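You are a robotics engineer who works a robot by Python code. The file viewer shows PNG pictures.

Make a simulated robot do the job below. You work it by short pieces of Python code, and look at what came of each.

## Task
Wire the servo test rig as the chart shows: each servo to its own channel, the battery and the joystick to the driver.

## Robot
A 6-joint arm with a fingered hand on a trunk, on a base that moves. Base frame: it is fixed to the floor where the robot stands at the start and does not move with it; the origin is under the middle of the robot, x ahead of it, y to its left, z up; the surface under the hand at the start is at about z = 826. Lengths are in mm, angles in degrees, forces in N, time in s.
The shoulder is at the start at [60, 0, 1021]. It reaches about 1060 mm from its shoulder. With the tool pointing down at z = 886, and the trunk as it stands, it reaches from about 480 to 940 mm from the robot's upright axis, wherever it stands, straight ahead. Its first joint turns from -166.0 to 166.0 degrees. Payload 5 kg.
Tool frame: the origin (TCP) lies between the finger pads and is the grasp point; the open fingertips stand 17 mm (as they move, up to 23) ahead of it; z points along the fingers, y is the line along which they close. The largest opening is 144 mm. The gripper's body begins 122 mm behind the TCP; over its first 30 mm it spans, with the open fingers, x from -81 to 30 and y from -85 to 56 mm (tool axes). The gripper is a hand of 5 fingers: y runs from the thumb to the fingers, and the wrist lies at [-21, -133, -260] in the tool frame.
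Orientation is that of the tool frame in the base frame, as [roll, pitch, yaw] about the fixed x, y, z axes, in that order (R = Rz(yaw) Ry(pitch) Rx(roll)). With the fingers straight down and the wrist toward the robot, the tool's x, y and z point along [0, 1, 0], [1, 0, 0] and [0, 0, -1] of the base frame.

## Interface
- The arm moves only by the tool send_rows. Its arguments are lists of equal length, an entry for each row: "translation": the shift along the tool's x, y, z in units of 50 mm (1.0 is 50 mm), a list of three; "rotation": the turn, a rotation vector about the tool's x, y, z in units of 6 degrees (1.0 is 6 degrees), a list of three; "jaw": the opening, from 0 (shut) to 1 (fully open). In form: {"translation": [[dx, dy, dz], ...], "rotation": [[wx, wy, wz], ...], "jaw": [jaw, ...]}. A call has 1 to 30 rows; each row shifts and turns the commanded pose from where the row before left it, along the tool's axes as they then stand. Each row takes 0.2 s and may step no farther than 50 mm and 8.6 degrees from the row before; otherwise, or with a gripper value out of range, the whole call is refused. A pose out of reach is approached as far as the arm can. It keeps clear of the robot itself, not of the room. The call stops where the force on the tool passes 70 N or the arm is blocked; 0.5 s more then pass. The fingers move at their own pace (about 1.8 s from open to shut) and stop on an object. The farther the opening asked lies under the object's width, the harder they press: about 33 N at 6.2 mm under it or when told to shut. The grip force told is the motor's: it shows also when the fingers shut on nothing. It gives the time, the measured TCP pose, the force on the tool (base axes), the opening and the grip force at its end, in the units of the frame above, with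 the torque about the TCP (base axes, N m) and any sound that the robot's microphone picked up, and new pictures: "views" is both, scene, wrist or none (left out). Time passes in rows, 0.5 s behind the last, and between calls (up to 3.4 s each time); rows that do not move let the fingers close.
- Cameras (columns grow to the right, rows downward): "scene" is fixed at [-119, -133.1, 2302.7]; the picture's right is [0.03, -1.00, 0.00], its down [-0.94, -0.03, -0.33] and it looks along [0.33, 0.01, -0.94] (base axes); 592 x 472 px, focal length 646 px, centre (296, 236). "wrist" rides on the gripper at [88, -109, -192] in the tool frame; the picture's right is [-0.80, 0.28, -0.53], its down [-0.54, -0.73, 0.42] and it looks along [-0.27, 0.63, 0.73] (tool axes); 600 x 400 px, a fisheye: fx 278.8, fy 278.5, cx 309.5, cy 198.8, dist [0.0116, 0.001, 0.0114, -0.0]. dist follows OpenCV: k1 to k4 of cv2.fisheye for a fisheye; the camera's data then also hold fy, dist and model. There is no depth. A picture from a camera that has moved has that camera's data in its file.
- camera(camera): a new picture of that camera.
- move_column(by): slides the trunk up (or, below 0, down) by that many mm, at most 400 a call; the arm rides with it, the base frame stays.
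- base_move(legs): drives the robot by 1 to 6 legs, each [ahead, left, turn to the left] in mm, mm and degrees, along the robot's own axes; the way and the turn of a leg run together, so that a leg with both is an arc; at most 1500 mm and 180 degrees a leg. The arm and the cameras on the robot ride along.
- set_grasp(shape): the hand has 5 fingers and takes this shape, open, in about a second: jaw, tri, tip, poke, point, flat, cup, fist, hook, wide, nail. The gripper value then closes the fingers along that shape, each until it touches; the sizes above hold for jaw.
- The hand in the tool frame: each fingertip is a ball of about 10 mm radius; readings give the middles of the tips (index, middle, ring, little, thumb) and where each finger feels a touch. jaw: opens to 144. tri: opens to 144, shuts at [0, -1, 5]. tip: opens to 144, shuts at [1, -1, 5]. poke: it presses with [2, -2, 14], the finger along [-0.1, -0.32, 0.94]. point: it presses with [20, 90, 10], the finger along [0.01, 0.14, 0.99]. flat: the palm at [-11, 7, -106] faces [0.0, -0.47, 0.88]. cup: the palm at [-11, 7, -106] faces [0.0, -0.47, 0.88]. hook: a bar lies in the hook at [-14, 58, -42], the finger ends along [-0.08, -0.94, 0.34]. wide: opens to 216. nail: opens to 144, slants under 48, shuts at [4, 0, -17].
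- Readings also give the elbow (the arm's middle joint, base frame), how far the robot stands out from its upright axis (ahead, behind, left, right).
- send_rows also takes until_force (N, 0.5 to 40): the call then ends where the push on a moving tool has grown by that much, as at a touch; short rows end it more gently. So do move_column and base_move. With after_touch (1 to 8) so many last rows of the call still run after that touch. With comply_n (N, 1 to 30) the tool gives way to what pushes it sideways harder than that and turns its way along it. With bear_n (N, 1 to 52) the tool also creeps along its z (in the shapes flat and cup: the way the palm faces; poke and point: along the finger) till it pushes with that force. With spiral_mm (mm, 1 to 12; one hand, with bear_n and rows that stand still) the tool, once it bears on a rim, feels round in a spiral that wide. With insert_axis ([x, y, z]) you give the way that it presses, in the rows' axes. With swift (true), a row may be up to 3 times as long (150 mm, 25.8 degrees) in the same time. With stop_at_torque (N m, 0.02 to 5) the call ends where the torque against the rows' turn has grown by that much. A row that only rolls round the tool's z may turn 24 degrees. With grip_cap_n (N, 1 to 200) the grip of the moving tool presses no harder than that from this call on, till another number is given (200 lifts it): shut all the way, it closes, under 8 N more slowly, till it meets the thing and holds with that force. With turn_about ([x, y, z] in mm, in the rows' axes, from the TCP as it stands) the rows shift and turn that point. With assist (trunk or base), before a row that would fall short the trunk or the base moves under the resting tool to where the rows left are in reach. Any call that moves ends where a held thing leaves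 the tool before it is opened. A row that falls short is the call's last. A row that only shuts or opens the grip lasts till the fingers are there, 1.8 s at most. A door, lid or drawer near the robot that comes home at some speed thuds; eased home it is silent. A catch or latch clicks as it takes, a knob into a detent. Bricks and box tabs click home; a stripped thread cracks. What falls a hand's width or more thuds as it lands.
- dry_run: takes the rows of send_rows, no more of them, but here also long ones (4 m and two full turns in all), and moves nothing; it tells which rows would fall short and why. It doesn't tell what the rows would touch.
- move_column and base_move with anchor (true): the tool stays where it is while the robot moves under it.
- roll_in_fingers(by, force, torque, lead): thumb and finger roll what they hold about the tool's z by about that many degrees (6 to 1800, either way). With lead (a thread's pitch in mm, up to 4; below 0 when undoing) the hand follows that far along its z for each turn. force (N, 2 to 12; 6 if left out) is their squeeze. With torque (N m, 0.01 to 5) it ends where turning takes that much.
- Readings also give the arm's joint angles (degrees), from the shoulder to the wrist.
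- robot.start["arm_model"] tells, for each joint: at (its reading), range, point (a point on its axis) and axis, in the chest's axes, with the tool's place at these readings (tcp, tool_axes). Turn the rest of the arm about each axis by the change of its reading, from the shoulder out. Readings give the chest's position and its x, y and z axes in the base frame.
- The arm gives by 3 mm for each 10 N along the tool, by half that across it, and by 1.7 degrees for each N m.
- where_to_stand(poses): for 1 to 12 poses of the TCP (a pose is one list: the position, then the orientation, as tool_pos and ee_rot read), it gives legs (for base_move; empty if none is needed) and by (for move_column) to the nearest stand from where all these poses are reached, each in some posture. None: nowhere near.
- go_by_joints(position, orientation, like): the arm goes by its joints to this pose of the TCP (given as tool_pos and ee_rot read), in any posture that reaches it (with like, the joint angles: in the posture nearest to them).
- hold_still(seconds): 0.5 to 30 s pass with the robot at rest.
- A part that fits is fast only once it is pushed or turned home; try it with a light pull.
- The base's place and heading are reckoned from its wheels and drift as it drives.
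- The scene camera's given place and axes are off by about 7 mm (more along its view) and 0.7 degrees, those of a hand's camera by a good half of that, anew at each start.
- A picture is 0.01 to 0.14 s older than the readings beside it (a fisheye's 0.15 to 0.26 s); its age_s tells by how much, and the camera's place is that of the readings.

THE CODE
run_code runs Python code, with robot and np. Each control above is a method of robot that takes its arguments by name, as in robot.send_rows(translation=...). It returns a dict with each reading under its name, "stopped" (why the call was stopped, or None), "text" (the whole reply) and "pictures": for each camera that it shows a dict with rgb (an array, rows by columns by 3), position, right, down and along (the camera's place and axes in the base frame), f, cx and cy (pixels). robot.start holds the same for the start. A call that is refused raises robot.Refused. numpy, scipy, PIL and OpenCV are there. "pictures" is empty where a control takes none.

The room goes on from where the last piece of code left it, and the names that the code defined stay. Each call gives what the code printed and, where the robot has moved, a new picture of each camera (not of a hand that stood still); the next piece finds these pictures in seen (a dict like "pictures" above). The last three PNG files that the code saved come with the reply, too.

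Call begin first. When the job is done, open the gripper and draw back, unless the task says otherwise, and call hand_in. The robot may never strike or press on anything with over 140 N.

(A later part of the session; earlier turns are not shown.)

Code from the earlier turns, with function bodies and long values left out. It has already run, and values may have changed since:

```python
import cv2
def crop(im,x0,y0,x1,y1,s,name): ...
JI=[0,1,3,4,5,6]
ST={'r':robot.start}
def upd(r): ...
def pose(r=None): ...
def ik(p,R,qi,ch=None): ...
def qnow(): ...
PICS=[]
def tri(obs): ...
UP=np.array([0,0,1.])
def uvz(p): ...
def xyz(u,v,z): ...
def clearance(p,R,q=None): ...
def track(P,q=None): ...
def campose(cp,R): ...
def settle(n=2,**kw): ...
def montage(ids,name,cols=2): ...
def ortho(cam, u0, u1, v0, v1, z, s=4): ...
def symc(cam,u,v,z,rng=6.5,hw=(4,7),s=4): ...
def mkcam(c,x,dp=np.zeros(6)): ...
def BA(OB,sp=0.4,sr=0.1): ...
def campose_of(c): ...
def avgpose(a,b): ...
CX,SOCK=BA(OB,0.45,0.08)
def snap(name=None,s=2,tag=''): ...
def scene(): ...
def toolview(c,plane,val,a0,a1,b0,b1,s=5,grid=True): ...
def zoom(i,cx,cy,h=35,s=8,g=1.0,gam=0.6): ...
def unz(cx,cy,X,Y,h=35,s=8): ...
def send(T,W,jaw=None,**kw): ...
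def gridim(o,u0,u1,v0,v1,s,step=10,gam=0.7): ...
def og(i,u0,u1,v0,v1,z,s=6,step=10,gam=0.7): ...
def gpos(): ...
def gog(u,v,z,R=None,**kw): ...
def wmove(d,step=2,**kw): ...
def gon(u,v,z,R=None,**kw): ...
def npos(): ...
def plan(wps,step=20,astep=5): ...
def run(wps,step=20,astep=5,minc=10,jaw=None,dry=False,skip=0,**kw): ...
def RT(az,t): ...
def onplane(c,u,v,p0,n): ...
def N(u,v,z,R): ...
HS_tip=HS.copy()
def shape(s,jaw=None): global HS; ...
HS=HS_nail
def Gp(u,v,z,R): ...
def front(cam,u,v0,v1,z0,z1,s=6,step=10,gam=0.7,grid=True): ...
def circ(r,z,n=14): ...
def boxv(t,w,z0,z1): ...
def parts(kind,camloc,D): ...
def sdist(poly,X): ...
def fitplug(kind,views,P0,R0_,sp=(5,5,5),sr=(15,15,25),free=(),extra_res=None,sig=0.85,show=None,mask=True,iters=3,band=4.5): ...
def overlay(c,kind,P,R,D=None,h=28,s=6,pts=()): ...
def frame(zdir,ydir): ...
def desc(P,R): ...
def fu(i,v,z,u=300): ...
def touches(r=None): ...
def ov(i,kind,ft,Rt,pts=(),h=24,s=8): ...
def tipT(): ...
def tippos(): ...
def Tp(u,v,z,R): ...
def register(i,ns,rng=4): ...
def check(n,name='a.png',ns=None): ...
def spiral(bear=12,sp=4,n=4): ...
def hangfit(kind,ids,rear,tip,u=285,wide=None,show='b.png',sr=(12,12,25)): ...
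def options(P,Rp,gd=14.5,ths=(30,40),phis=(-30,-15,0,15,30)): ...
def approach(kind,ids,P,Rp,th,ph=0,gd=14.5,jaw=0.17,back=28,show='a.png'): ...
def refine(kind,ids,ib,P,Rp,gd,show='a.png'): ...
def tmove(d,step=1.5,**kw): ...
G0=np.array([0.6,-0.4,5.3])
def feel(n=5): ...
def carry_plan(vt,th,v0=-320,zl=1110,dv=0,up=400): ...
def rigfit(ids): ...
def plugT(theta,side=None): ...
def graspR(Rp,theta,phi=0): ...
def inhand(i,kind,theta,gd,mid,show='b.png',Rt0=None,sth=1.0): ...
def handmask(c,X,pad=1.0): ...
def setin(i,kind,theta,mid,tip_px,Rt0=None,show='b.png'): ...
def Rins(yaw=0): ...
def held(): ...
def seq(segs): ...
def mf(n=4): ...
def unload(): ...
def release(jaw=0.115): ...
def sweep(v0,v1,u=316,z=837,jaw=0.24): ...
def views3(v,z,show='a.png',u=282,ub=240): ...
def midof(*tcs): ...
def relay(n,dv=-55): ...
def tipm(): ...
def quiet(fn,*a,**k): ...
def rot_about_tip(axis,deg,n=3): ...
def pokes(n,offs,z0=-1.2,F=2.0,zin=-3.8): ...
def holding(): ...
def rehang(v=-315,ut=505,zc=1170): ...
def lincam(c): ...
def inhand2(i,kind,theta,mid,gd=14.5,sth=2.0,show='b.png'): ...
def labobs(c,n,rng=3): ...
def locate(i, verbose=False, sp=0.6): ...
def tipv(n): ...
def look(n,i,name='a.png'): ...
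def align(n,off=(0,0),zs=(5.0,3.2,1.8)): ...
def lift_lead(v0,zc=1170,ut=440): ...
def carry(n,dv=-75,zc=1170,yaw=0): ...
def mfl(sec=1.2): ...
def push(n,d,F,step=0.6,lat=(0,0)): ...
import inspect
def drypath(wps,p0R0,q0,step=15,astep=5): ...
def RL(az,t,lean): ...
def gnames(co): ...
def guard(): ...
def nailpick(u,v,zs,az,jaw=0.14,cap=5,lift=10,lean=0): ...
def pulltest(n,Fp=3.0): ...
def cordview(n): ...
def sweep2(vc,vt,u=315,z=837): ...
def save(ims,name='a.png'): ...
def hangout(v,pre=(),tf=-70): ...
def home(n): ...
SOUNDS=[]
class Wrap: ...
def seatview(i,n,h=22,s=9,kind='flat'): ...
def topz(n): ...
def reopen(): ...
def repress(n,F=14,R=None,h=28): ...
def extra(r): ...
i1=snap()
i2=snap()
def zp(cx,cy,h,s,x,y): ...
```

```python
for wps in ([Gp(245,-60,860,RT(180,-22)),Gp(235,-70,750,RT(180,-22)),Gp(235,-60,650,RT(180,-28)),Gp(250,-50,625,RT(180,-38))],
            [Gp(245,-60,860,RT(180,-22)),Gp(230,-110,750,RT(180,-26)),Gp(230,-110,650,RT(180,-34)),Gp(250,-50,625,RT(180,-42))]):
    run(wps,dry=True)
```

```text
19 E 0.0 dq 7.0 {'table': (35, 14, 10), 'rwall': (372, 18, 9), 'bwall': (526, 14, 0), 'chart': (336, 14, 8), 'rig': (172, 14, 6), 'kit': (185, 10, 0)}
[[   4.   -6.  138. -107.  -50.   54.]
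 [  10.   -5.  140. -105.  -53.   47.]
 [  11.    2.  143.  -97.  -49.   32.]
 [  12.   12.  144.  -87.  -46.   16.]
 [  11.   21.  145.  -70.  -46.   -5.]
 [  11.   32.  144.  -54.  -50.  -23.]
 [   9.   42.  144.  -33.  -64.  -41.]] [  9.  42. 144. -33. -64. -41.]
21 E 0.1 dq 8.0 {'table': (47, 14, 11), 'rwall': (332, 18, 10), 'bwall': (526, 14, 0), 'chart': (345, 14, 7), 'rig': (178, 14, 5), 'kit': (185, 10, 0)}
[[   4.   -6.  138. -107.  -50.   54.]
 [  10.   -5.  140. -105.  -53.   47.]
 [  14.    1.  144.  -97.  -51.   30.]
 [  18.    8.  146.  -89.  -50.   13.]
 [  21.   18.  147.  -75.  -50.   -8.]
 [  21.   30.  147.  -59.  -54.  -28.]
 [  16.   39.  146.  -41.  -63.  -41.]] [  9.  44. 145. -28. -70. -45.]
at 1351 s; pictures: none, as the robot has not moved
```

```python
run([Gp(240,-65,860,RT(180,-22)),Gp(235,-75,750,RT(180,-22)),Gp(235,-65,650,RT(180,-28)),Gp(255,-55,625,RT(180,-40))],minc=20); settle(3); ids=[snap()]
for w in (Gp(258,5,615,RT(180,-42)),Gp(262,70,610,RT(180,-38))):
    run([w],minc=20); settle(3); ids.append(snap())
save([front(i,305,-35,35,545,625) for i in ids],'a.png')
```

```text
at 1359 s; pictures: scene, wrist, a.png
```

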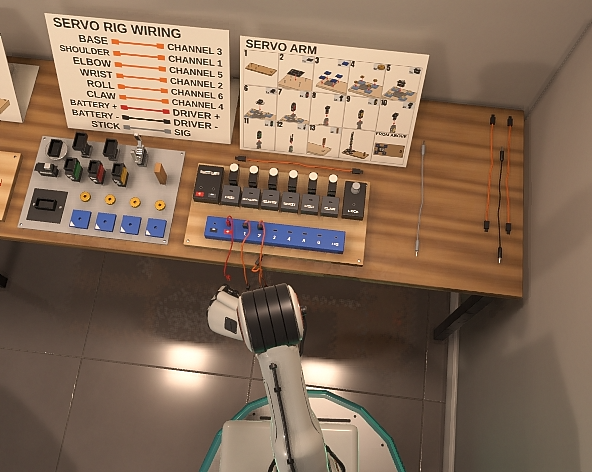

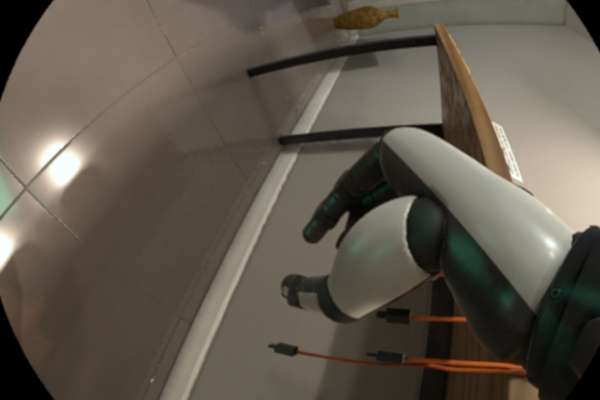

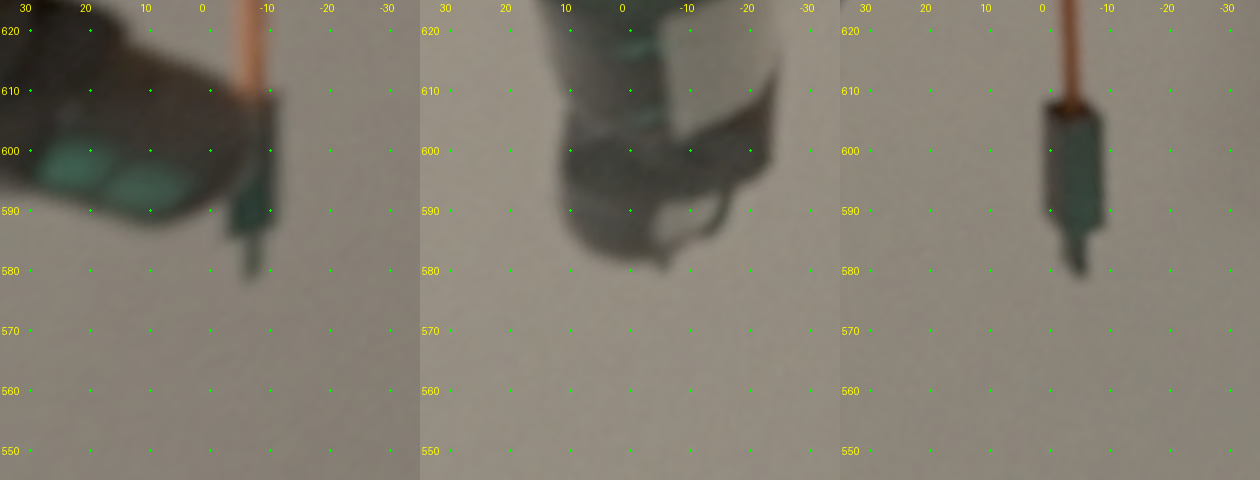

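```python
for w in (Gp(262,20,650,RT(180,-42)),Gp(255,-90,620,RT(180,-42))):
    run([Gp(250,(gpos()[1]+uvz(w[0])[1])/2,630,RT(180,-38)),w],minc=20); settle(3); ids.append(snap())
save([front(i,305,-35,25,560,625) for i in ids],'a.png')
```

```text
at 1364 s; pictures: scene, wrist, a.png
```

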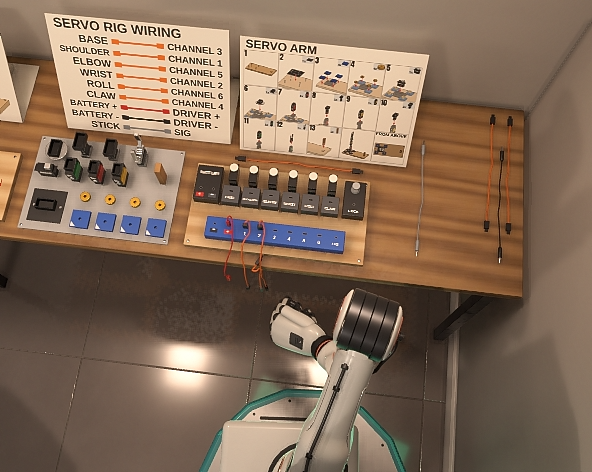

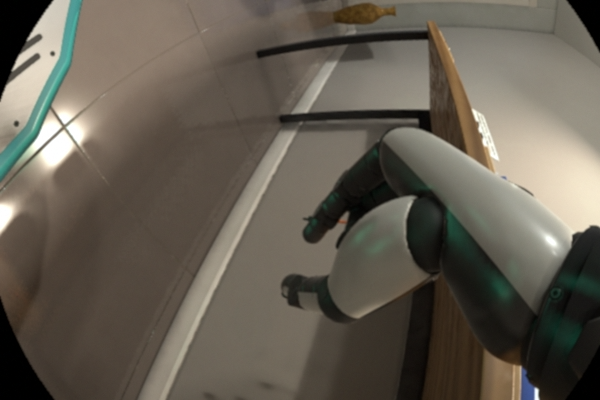

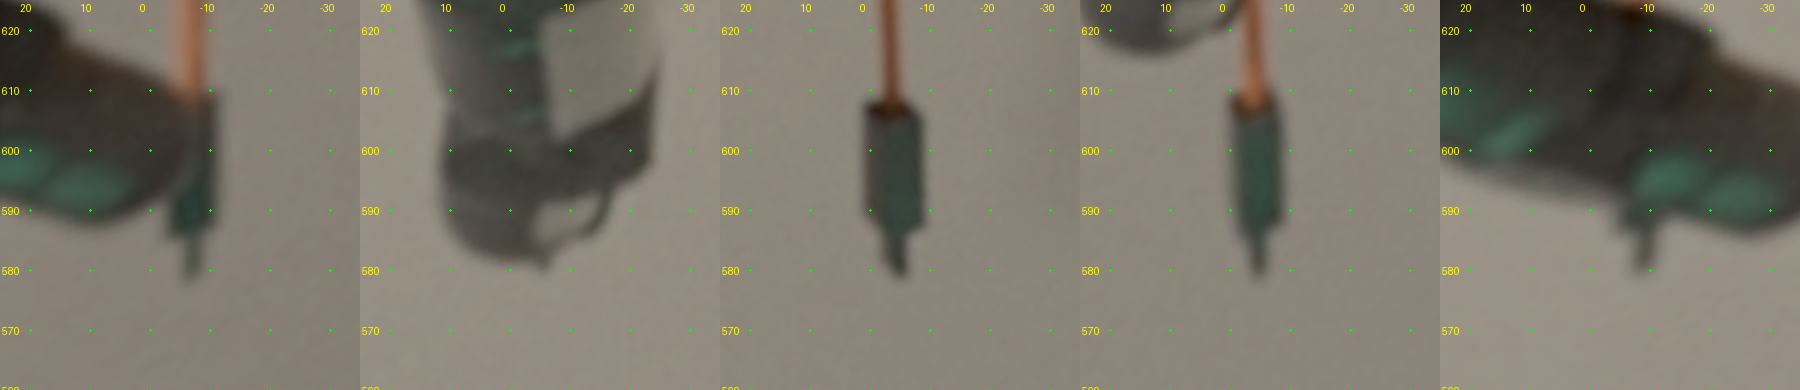

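```python
w=xyz(np.cos(np.radians(27)),np.sin(np.radians(27)),0)
idl=[ids[0],ids[2],ids[3]]
P,Rp=hangfit('flat',idl,[(-7,608),(-3.8,607),(-4.5,607.5)],[(-7,578.5),(-4.8,579),(-5.2,578.8)],u=305,wide=w)
g=uvz(P-Rp[:,2]*14.5); q=qnow()
for az in (180,165,150,135,120,105,90):
    p,R=Gp(*g,RT(az,-42)); q,e=ik(p,R,q); print(az,q[JI].round(),round(e),clearance(p,R,q)['table'])
q=qnow()
for az in (195,210,225,240,255):
    p,R=Gp(*g,RT(az,-42)); q,e=ik(p,R,q); print(az,q[JI].round(),round(e),clearance(p,R,q)['table'])
```

```text
rear [311.03  -2.71 604.61] [0.5, 0.3, 0.4] tip [309.45  -3.95 576.11] [0.2, 0.4, 0.3] len 28.577564675533107
front [311.1   -2.81 585.14] axis [ 0.   -0.02 -1.  ] wide [ 0.87  0.5  -0.01] err 6.3
180 [ -0.  49. 134. -23. -65. -41.] 0 (42, 16)
165 [-10.  49. 137.   2. -69. -39.] 0 (38, 16)
150 [-21.  49. 136.  26. -69. -37.] 0 (35, 16)
135 [-29.  49. 132.  49. -64. -38.] 0 (34, 16)
120 [-35.  50. 126.  71. -60. -44.] 0 (29, 8)
105 [-38.  52. 118.  94. -59. -53.] 0 (25, 8)
90 [-38.  55. 108. 115. -63. -60.] 0 (9, 9)
195 [  7.  50. 128. -49. -62. -37.] 0 (45, 16)
210 [ 10.  51. 120. -72. -62. -29.] 0 (12, 18)
225 [ 11.  54. 111. -91. -67. -20.] 0 (-41, 18)
240 [  10.   57.  101. -104.  -76.  -13.] 0 (-62, 18)
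255 [   8.   62.   90. -112.  -86.   -8.] 0 (-62, 18)
at 1364 s; pictures: b.png
```

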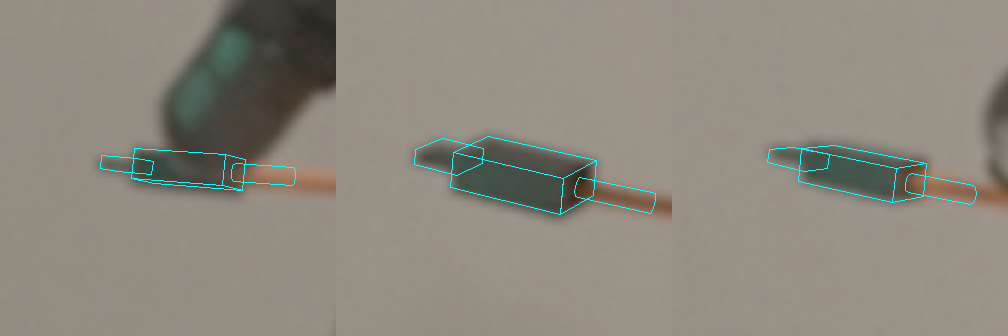

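```python
HANG={'o2':(287,6,668),'o1':(286,38,672),'red':(299,92,700)}
def hclear(p,R):
    Q=uvz(HS[:,:3]@R.T+p); out={}
    for k,(u,v,z) in HANG.items():
        d=np.sqrt((Q[:,0]-u)**2+(Q[:,1]-v)**2+np.maximum(z-Q[:,2],0)**2+np.maximum(Q[:,2]-820,0)**2)-HS[:,3]; out[k]=(round(d.min()),int(d.argmin()))
    return out
for az in (120,130,140):
    for t in (-35,-42,-50):
        p,R=Gp(*g,RT(az,t)); print(az,t,hclear(p,R),hclear(p+xyz(0,0,-50),R),clearance(p,R)['table'])
```

```text
120 -35 {'o2': (2, 8), 'o1': (-29, 8), 'red': (1, 8)} {'o2': (2, 8), 'o1': (-29, 8), 'red': (10, 8)} (20, 8)
120 -42 {'o2': (14, 8), 'o1': (-18, 8), 'red': (-9, 8)} {'o2': (14, 8), 'o1': (-17, 8), 'red': (7, 8)} (29, 8)
120 -50 {'o2': (12, 15), 'o1': (-4, 8), 'red': (-15, 8)} {'o2': (25, 15), 'o1': (0, 8), 'red': (12, 8)} (39, 16)
130 -35 {'o2': (-3, 8), 'o1': (-35, 8), 'red': (7, 8)} {'o2': (-3, 8), 'o1': (-34, 8), 'red': (15, 8)} (23, 8)
130 -42 {'o2': (10, 8), 'o1': (-21, 8), 'red': (1, 8)} {'o2': (10, 8), 'o1': (-19, 8), 'red': (14, 8)} (34, 16)
130 -50 {'o2': (8, 15), 'o1': (-6, 8), 'red': (-1, 8)} {'o2': (22, 15), 'o1': (-1, 8), 'red': (21, 8)} (40, 16)
140 -35 {'o2': (-6, 8), 'o1': (-32, 8), 'red': (15, 8)} {'o2': (-6, 8), 'o1': (-32, 8), 'red': (22, 8)} (27, 8)
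140 -42 {'o2': (6, 8), 'o1': (-19, 8), 'red': (12, 8)} {'o2': (6, 8), 'o1': (-17, 8), 'red': (23, 8)} (34, 16)
140 -50 {'o2': (5, 15), 'o1': (-7, 16), 'red': (14, 8)} {'o2': (20, 15), 'o1': (-7, 16), 'red': (31, 8)} (42, 16)
at 1364 s; pictures: none, as the robot has not moved
```

```python
Rg=graspR(Rp,43,-5); print(uvz(Rg[:,0]),uvz(Rg[:,2]))
wps=[Gp(255,-50,585,RT(180,-42)),Gp(250,-10,570,RT(150,-42)),Gp(268,25,570,Rg)]
run(wps,dry=True); run(wps,minc=15,jaw=0.2); settle(3); ia=snap(); print(hclear(*pose()))
save([overlay(PICS[ia],'flat',P,Rp)],'a.png')
```

```text
[-0.36  0.63 -0.69] [ 0.45 -0.53 -0.72]
17 E 0.0 dq 9.0 {'table': (71, 14, 0), 'rwall': (348, 21, 0), 'bwall': (515, 10, 16), 'chart': (348, 14, 16), 'rig': (199, 14, 16), 'kit': (155, 8, 16)}
[[ 18.  45. 143. -38. -68. -46.]
 [ 12.  50. 141. -30. -71. -47.]
 [  5.  53. 141. -17. -76. -46.]
 [ -4.  55. 142.   2. -82. -41.]
 [-15.  56. 142.  19. -84. -34.]
 [-25.  56. 140.  34. -82. -29.]
 [-33.  57. 137.  48. -80. -26.]
 [-40.  57. 133.  61. -77. -26.]
 [-44.  58. 128.  73. -73. -28.]] [-44.  58. 128.  73. -73. -28.]
{'o2': (28, 14), 'o1': (-4, 14), 'red': (32, 16)}
at 1368 s; pictures: scene, wrist, a.png
```

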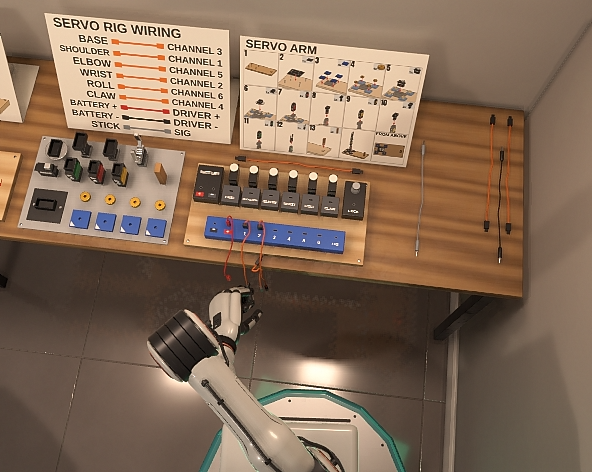

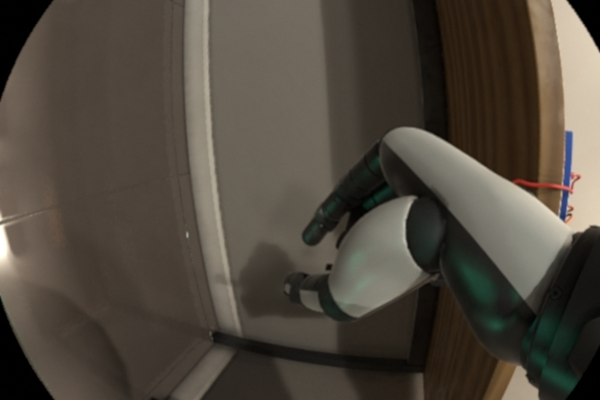

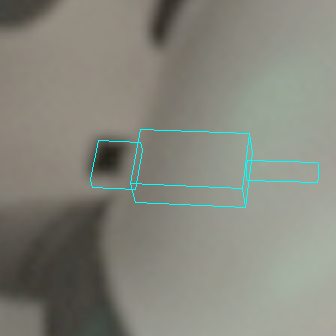

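```python
P,Rp,ft,Rt,off=approach('flat',idl,P,Rp,43,-5,jaw=0.19); print(mf(3),touches())
```

```text
front [312.1   -2.54 584.38] axis [-0.09 -0.04 -0.99] wide [ 0.88  0.46 -0.1 ] err 9.4
grip point off [-2.2   5.25 -1.13] axis [ 0.75 -0.15  0.65] wide [0.06 0.99 0.16] err 9.3
[ 0.06 -0.4   0.27] None
at 1375 s; pictures: scene, wrist, a.png
```

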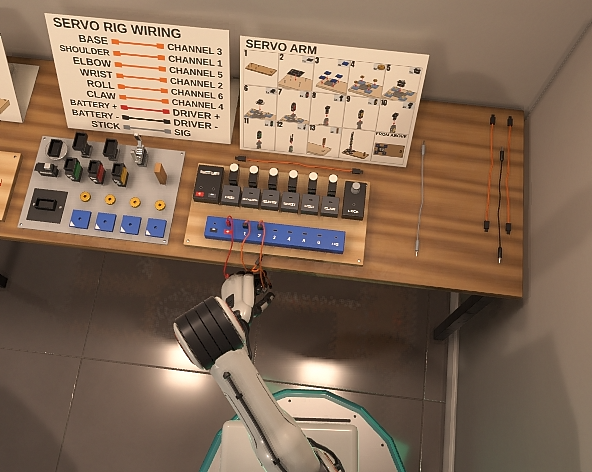

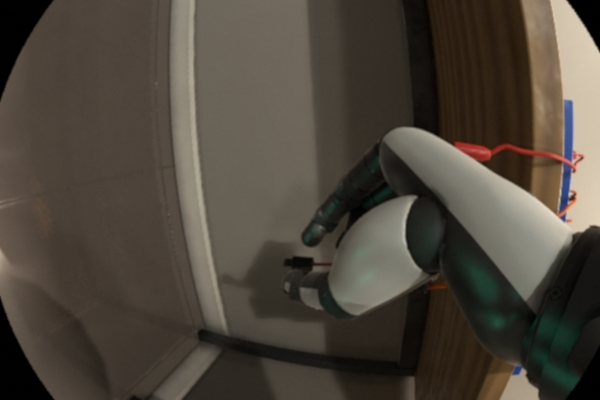

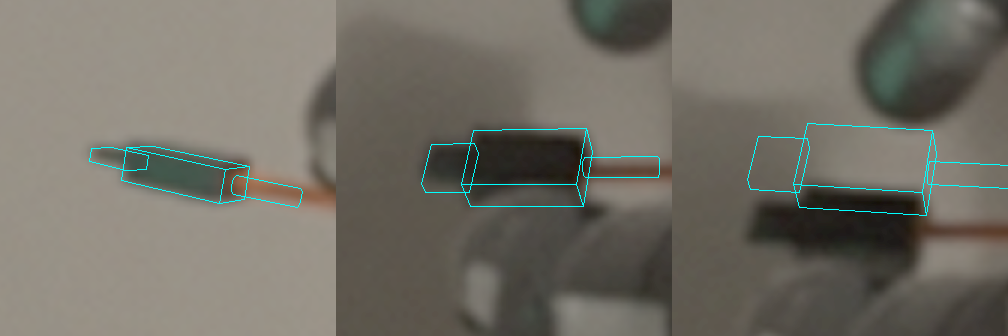

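```python
p,R=pose(); n_=R[:,2]-Rp[:,2]*(R[:,2]@Rp[:,2]); n_/=np.linalg.norm(n_)
run([(p-n_*26-UP*8,R)],step=5,minc=3); settle(10); ia=snap()
P,Rp=hangfit('flat',idl,[(-7,608),(-3.8,607),(-4.5,607.5)],[(-7,578.5),(-4.8,579),(-5.2,578.8)],u=305,wide=w,show=None)
save([overlay(PICS[ia],'flat',P,Rp)],'b.png')
def cordclear(th):
    a=-plugT(th)[:,2]; Q=HS_tip[:,:3]-G0; t=np.maximum(Q@a,0); d=np.linalg.norm(Q-t[:,None]*a,axis=1)-HS_tip[:,3]; return d[2:].round()
for th in (43,47,50,54): print(th,cordclear(th))
```

```text
rear [311.03  -2.71 604.61] [0.5, 0.3, 0.4] tip [309.45  -3.95 576.11] [0.2, 0.4, 0.3] len 28.577564675533107
front [311.1   -2.81 585.14] axis [ 0.   -0.02 -1.  ] wide [ 0.87  0.5  -0.01] err 6.3
43 [ 24.  45.  67.  31.  60.  62.  28.  61.  35.  11.  26.   2.  13.   1.  16. 112. 163. 209. 193.]
47 [ 24.  47.  71.  32.  63.  66.  36.  69.  36.  14.  28.   7.  15.   7.  24. 120. 173. 214. 199.]
50 [ 25.  48.  75.  32.  64.  69.  41.  75.  37.  16.  29.  10.  18.  12.  31. 126. 180. 216. 203.]
54 [ 25.  50.  78.  33.  67.  72.  48.  83.  38.  19.  31.  15.  22.  18.  39. 134. 189. 219. 207.]
at 1379 s; pictures: scene, wrist, b.png
```

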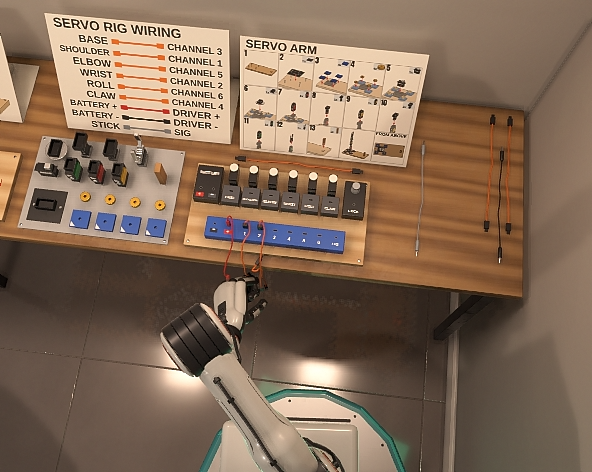

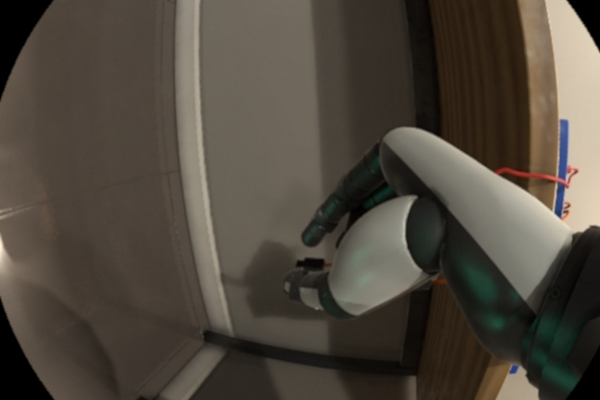

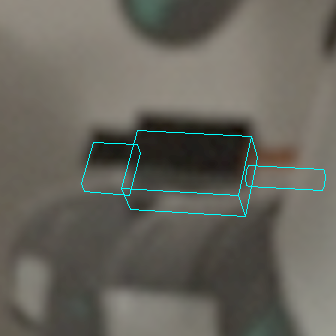

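```python
ii=[]
for k in range(6):
    robot.hold_still(seconds=0.5 if k<3 else 2.3); ii.append(snap())
save([overlay(PICS[k],'flat',P,Rp,h=22,s=5) for k in ii],'b.png')
```

```text
at 1387 s; pictures: scene, wrist, b.png
```

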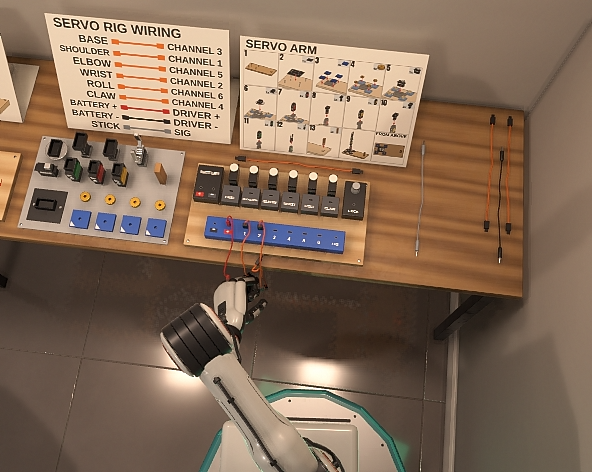

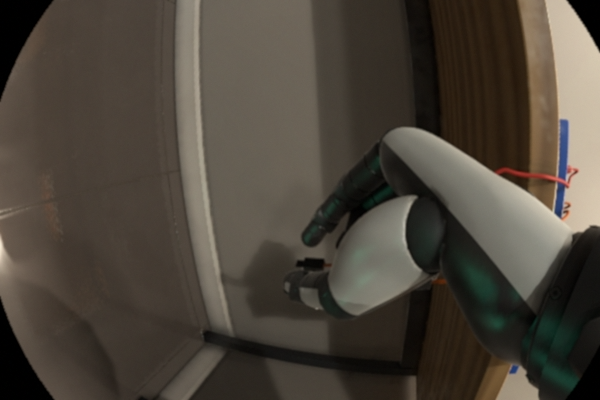

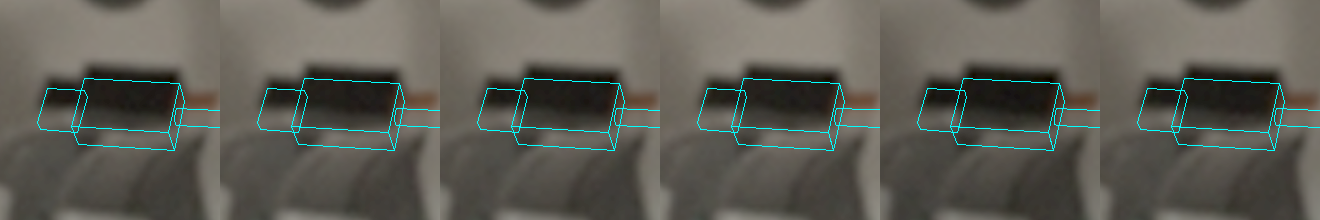

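```python
idl=[]
for az,du in ((125,0),(150,0),(180,0)):
    R=RT(az,-52); h=xyz(np.cos(np.radians(az)),np.sin(np.radians(az)),0); y=np.cross(h,UP)
    gq=xyz(*g)+h*42+UP*22+R[:,1]*8
    run([Gp(*uvz(gq),R)],minc=10); settle(4); idl.append(snap())
P,Rp,D,e=fitplug('flat',idl,P+xyz(2,2,0),Rp,show='b.png'); print(desc(P,Rp),e)
```

```text
front [316.12  -1.15 584.64] axis [-0.03 -0.02 -1.  ] wide [ 0.85  0.52 -0.03] 4.607393436712334
at 1395 s; pictures: scene, wrist, b.png
```

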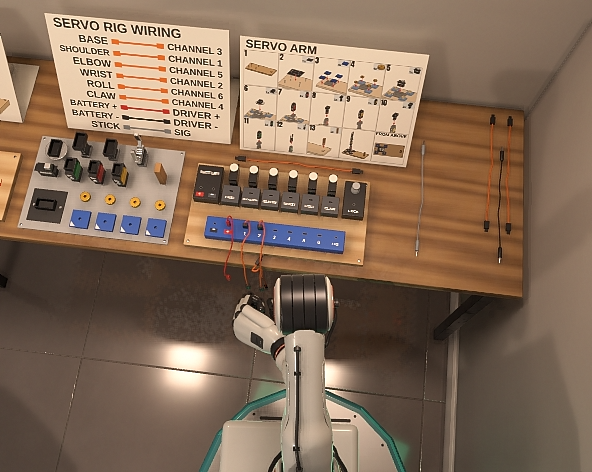

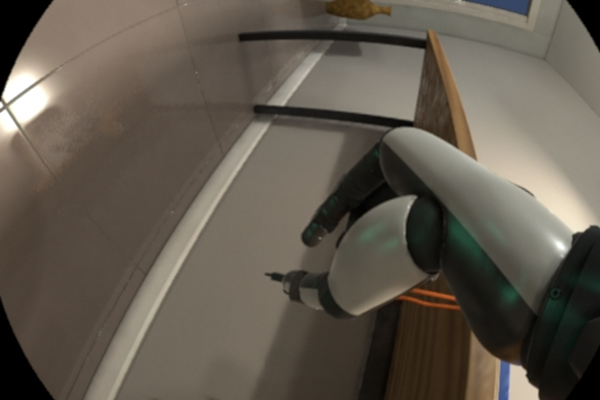

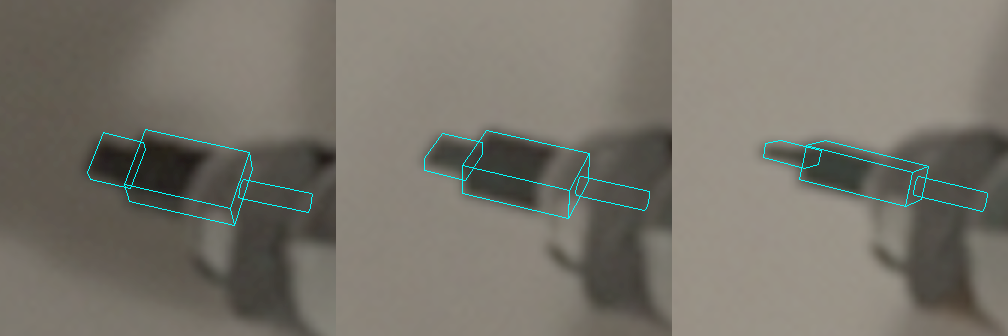

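```python
g=uvz(P-Rp[:,2]*14.5); h=xyz(np.cos(np.radians(125)),np.sin(np.radians(125)),0)
run([Gp(g[0]-40,g[1]+22,g[2]-5,RT(150,-52)),Gp(*uvz(xyz(*g)+h*42-UP*10),graspR(Rp,50,-4))],minc=10,jaw=0.19)
Pk,Rpk=P.copy(),Rp.copy()
P,Rp,ft,Rt,off=approach('flat',idl,P,Rp,50,-4,jaw=0.19); print(mf(3),touches())
```

```text
front [316.31  -1.48 584.67] axis [-0.06  0.02 -1.  ] wide [ 0.96  0.28 -0.06] err 7.9
grip point off [ 1.35  0.23 -0.6 ] axis [ 0.8  -0.13  0.59] wide [-0.12  0.93  0.36] err 8.4
[-0.08  0.19 -0.15] None
at 1404 s; pictures: scene, wrist, a.png
```

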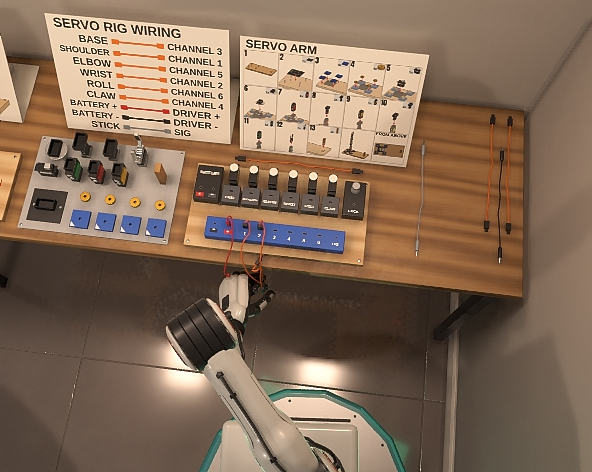

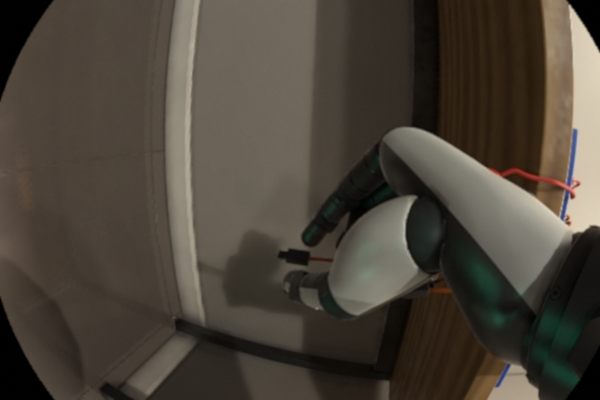

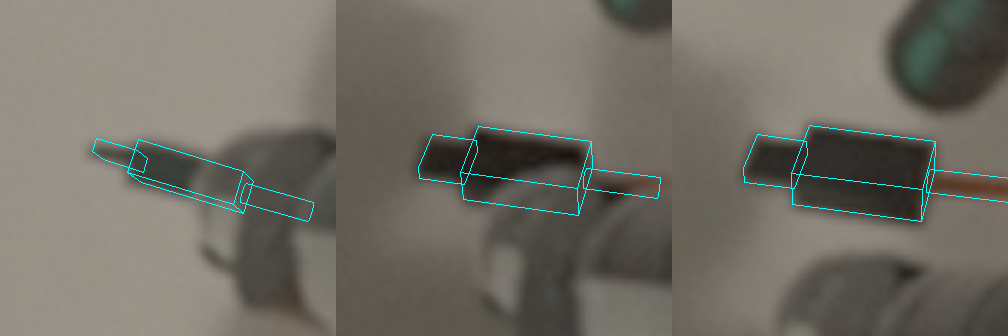

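```python
tmove(off*0.5); settle(3); ib=snap()
settle(3,jaw=0,grip_cap_n=7); tc=feel(); i=snap(); print(held())
inhand2(i,'flat',52,midof(tc))
```

```text
touch [ 1.16  7.06  5.14  0.06 -4.82  4.96] tips [  0.8  14.2   5.7   0.2 -14.    3.7] rel [ 0.36 -7.14 -0.56 -0.14  9.18  1.26] w 7.9 g 6.7
True
in hand: theta 55.0 side -6.0 gd 15.3 wide [0.04 0.99 0.12] tip [19.83 -1.14 17.48] err 28.2
at 1410 s; pictures: scene, wrist, b.png
```

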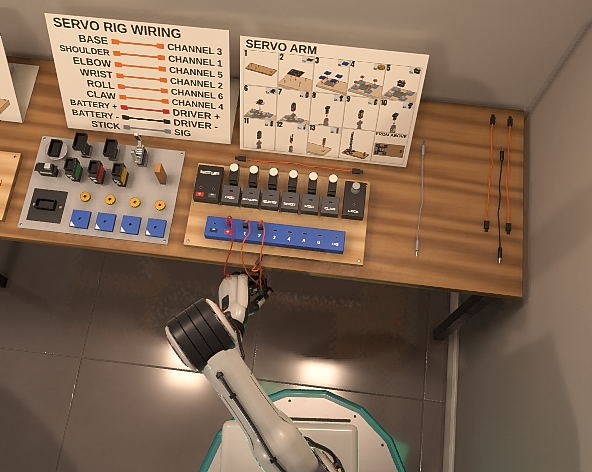

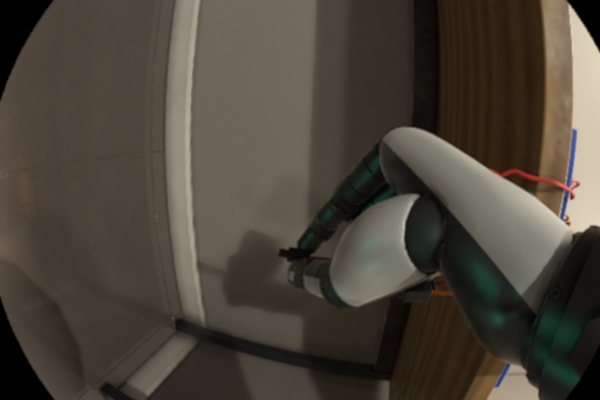

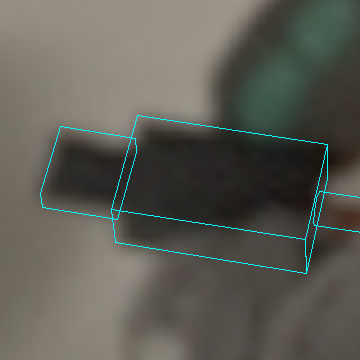

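```python
g=gpos()
r=run([Gp(g[0]-25,g[1]+5,g[2]+2,RT(135,-50)),Gp(270,-5,600,RT(160,-45)),Gp(262,-10,598,RT(180,-40))],step=8,astep=3,minc=10,until_force=2.5); print(gpos(),held(),mf(3)); i1=snap()
c=scene(); save([crop(c['rgb'],215,200,315,320,6)] if False else [cv2.resize(c['rgb'][200:320,205:325],None,fx=6,fy=6,interpolation=cv2.INTER_CUBIC)],'a.png')
```

```text
[262.73  -6.56 596.96] True [-0.01 -0.22  0.24]
at 1416 s; pictures: scene, wrist, a.png
```

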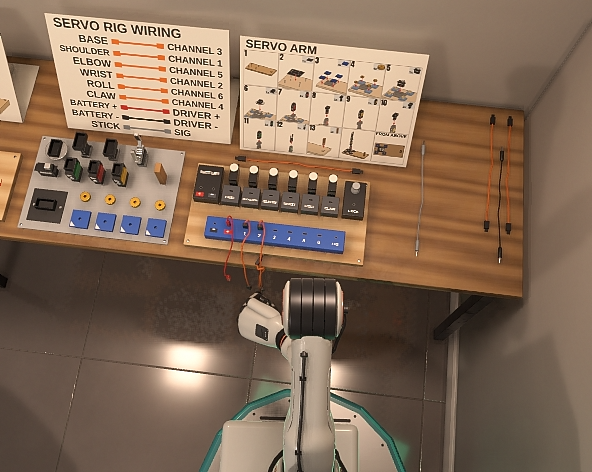

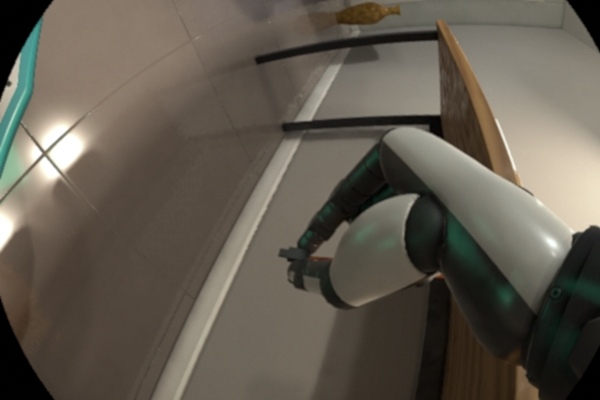

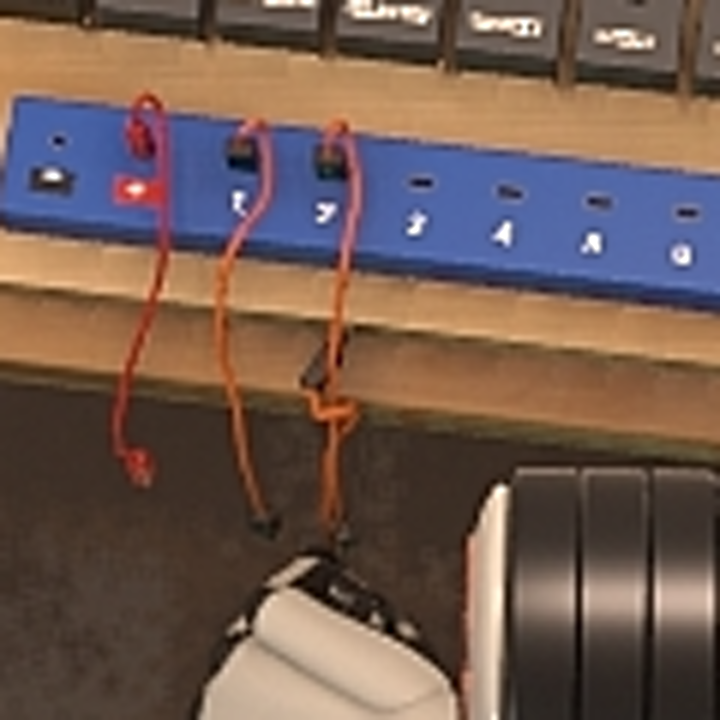

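```python
def scz(x0=205,y0=200,w=120,h=130,s=5):
    c=scene(); return cv2.resize(c['rgb'][y0:y0+h,x0:x0+w],None,fx=s,fy=s,interpolation=cv2.INTER_CUBIC)
ims=[]
for z in (570,535):
    r=run([Gp(255,-12,z,RT(180,-36))],step=4,minc=10,until_force=2.5); print(gpos(),held(),mf(3)); ims.append(scz())
    if r['stopped']: break
save(ims,'a.png')
```

```text
[255.78 -11.62 569.97] True [-0.04  0.11  0.34]
[254.09 -13.43 534.05] True [-0.2  -0.08  0.16]
at 1423 s; pictures: scene, wrist, a.png
```

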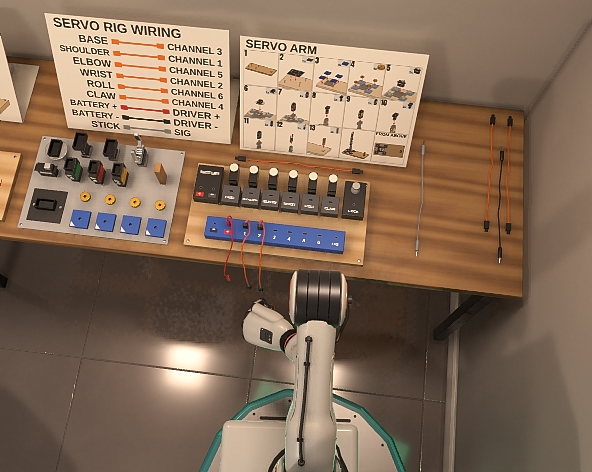

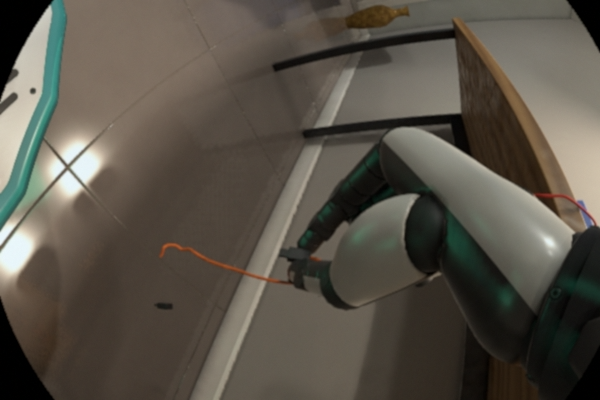

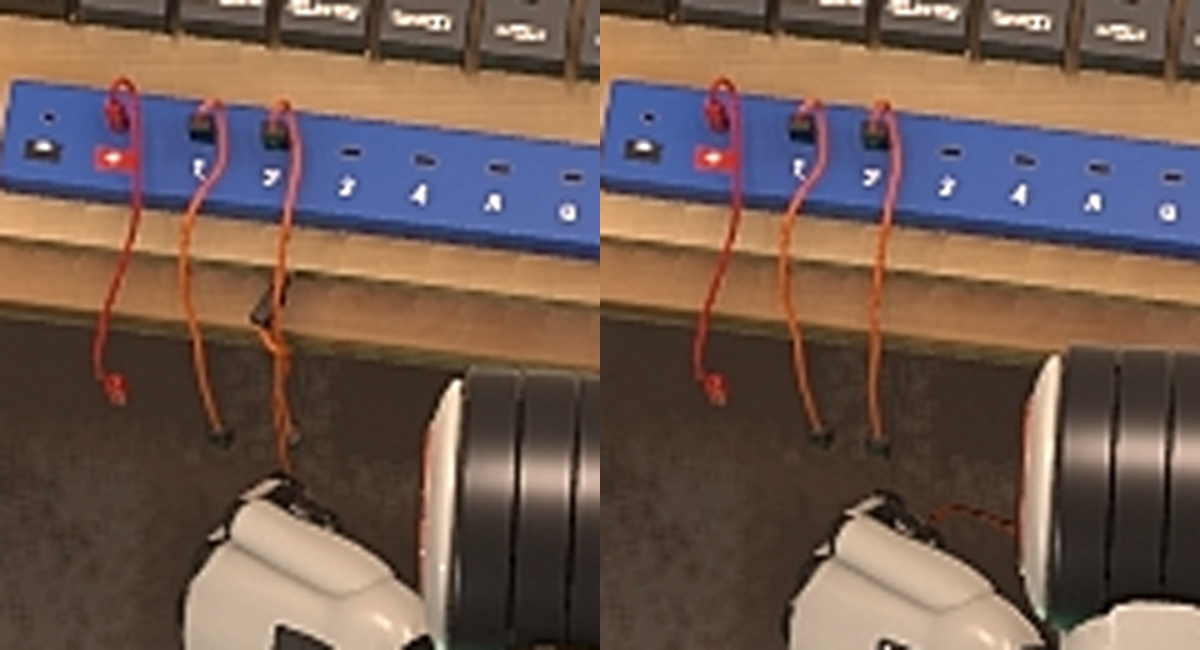

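```python
ii=[]
for k in range(3):
    r=upd(robot.hold_still(seconds=1.3)); ii.append(snap())
print(r['text']); print(SOUNDS)
save([zoom(k,200,280,100,2) for k in ii],'a.png')
```

```text
time_s: 1431.5
tool_pos: [248.8, -36.0, 538.9]
ee_rot: [-179.7, 35.6, 174.8]
contact_force: [-0.3, 0.7, -0.1]
mean force: [-0.26, 0.08, -0.16]
moment: [0.0, -0.01, -0.02]
width: 7.7
gripper_force: 6.6
shape: tip
fingertips: [[0.8, 14.2, 5.7], [-12.2, -3.0, -83.4], [-36.0, -6.4, -92.9], [-52.8, -7.9, -100.0], [0.2, -14.0, 3.7]]
touch: [[0.3, 7.1, 5.6], -, -, -, [0.2, -4.7, 5.1]]
joint angles: [1.3, 58.2, 0.0, 133.5, -23.2, -67.8, -41.9]
elbow: [147.8, -157.4, 1177.6]
trunk travel left (down, up): [-430.0, 160.0]
robot x, y, heading: [-234.3, -153.5, -0.0]
stands out: [515.0, 319.0, 319.0, 319.0]
chest position: [-233.6, -150.2, 1022.0]
chest axes: [[1.0, 0.0034, -0.001], [-0.0034, 1.0, -0.0005], [0.001, 0.0005, 1.0]]
stops so far: 1, the hardest at 90 N
[]
at 1431 s; pictures: scene, wrist, a.png
```

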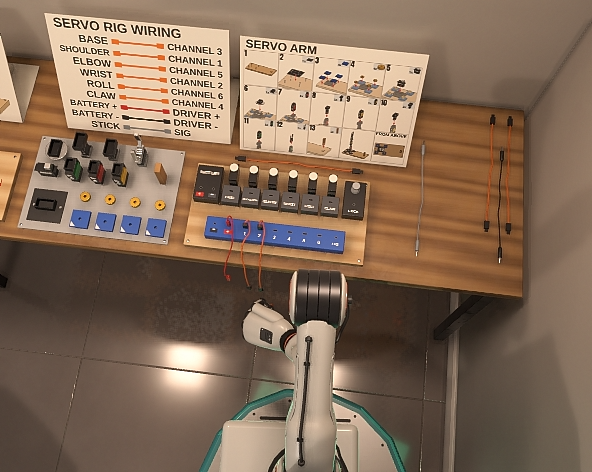

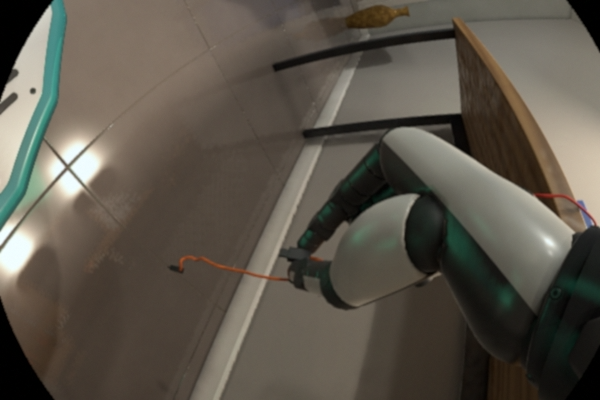

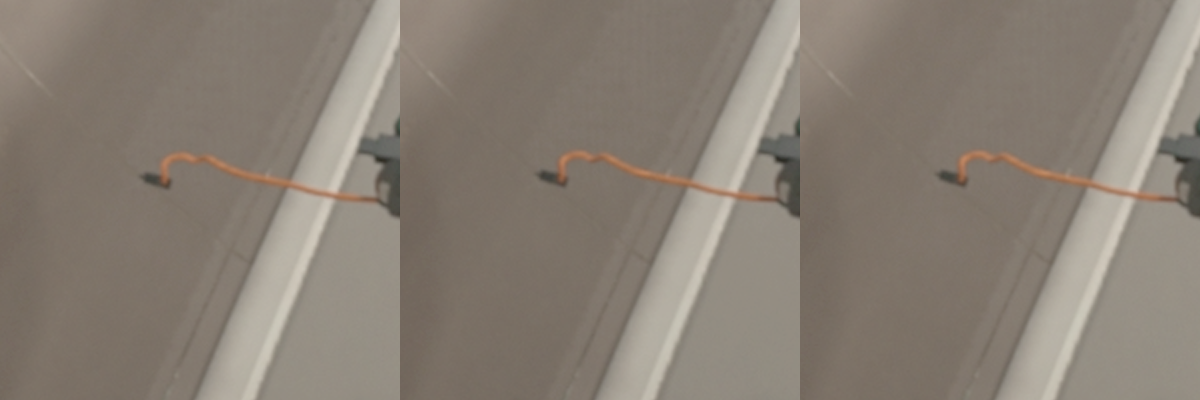

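```python
ok=seq([([Gp(240,-100,600,RT(180,-30)),Gp(240,-100,750,RT(180,-22)),Gp(245,-100,860,RT(180,-18)),Gp(268,-100,905,RT(180,-22))],dict(step=18,astep=4,minc=10))]); settle(3); tc2=feel(); i=snap()
inhand2(i,'flat',54,midof(tc,tc2))
s_=SOCK['3']; q,e=ik(*Tp(s_[0],s_[1],s_[2]+10,Rins()),qnow()); print(q,e)
```

```text
touch [ 1.1   6.76  5.26  0.06 -5.26  4.78] tips [  0.8  14.2   5.7   0.2 -14.    3.7] rel [ 0.3  -7.44 -0.44 -0.14  8.74  1.08] w 7.7 g 6.9
in hand: theta 52.3 side -7.6 gd 15.2 wide [0.05 0.99 0.15] tip [19.52 -1.07 17.83] err 26.8
[ 10.65   9.24   0.   134.58 -61.54 -60.19  -3.82] 1.1429680841021776e-13
at 1441 s; pictures: scene, wrist, b.png
```

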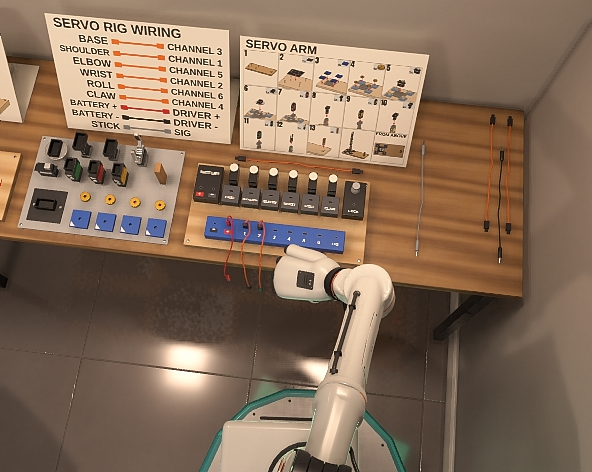

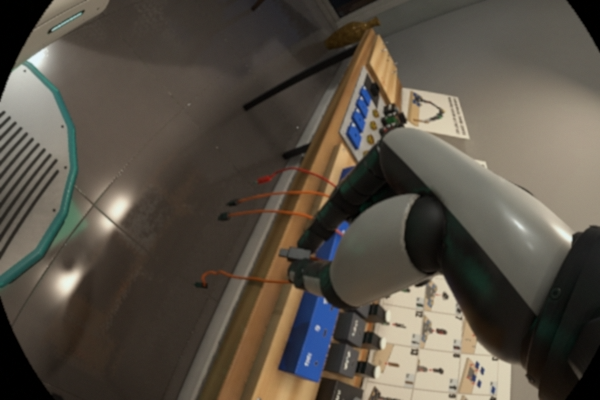

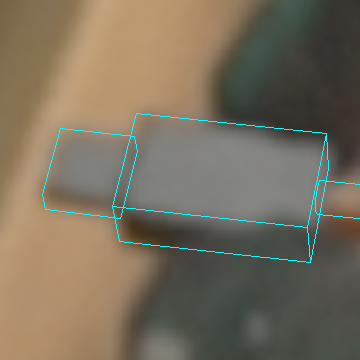

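```python
def carry_in(n,dv=-75,yaw=0):
    s_=SOCK[n]; vt=s_[1]; Ri=Rins(yaw)
    ok=seq([([Gp(270,vt+dv,915,RT(180,-22)),Gp(350,vt+dv,905,RT(180,-35)),Tp(s_[0]+5,s_[1]+dv*0.8,s_[2]+16,Ri)],dict(step=18,astep=5))])
    if ok: ok=seq([([Tp(s_[0],s_[1],s_[2]+14,Ri),Tp(s_[0],s_[1],s_[2]+7,Ri)],dict(step=10,minc=-5))]); settle(2)
    return ok
if carry_in('3'): t,i=align('3'); look('3',i); print(mfl(0.8))
```

```text
aligned [ 0.86 -0.44  1.02] 6
[ 0.15 -0.21 -0.12]
at 1451 s; pictures: scene, wrist, a.png
```

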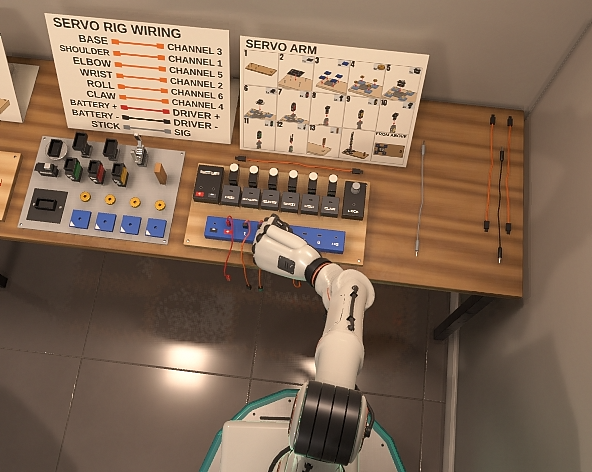

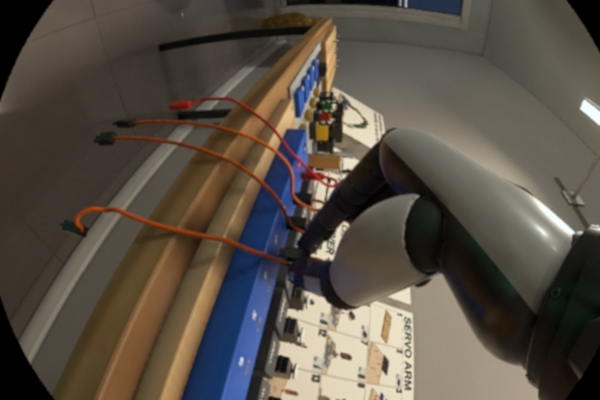

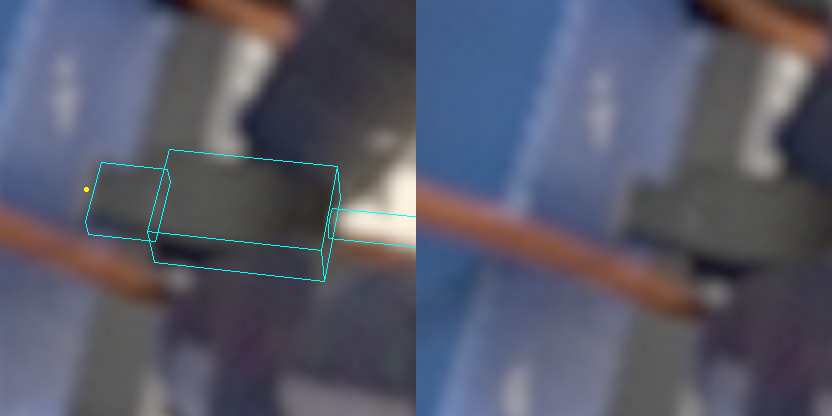

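```python
quiet(wmove,[-0.6,0.4,0.0],step=1); settle(2); t,i,k=tipv('3'); print(t,k)
t,f,i=push('3',7,2.5); look('3',i)
```

```text
[-0.13 -0.09  1.67] 9
push 7 2.5 -> [-0.04  0.72 -0.57] 7 F [-0.36 -0.11  0.81] stop [0.9, 6.7, 4.8] [0.2, -5.9, 4.6]
at 1455 s; pictures: scene, wrist, a.png
```

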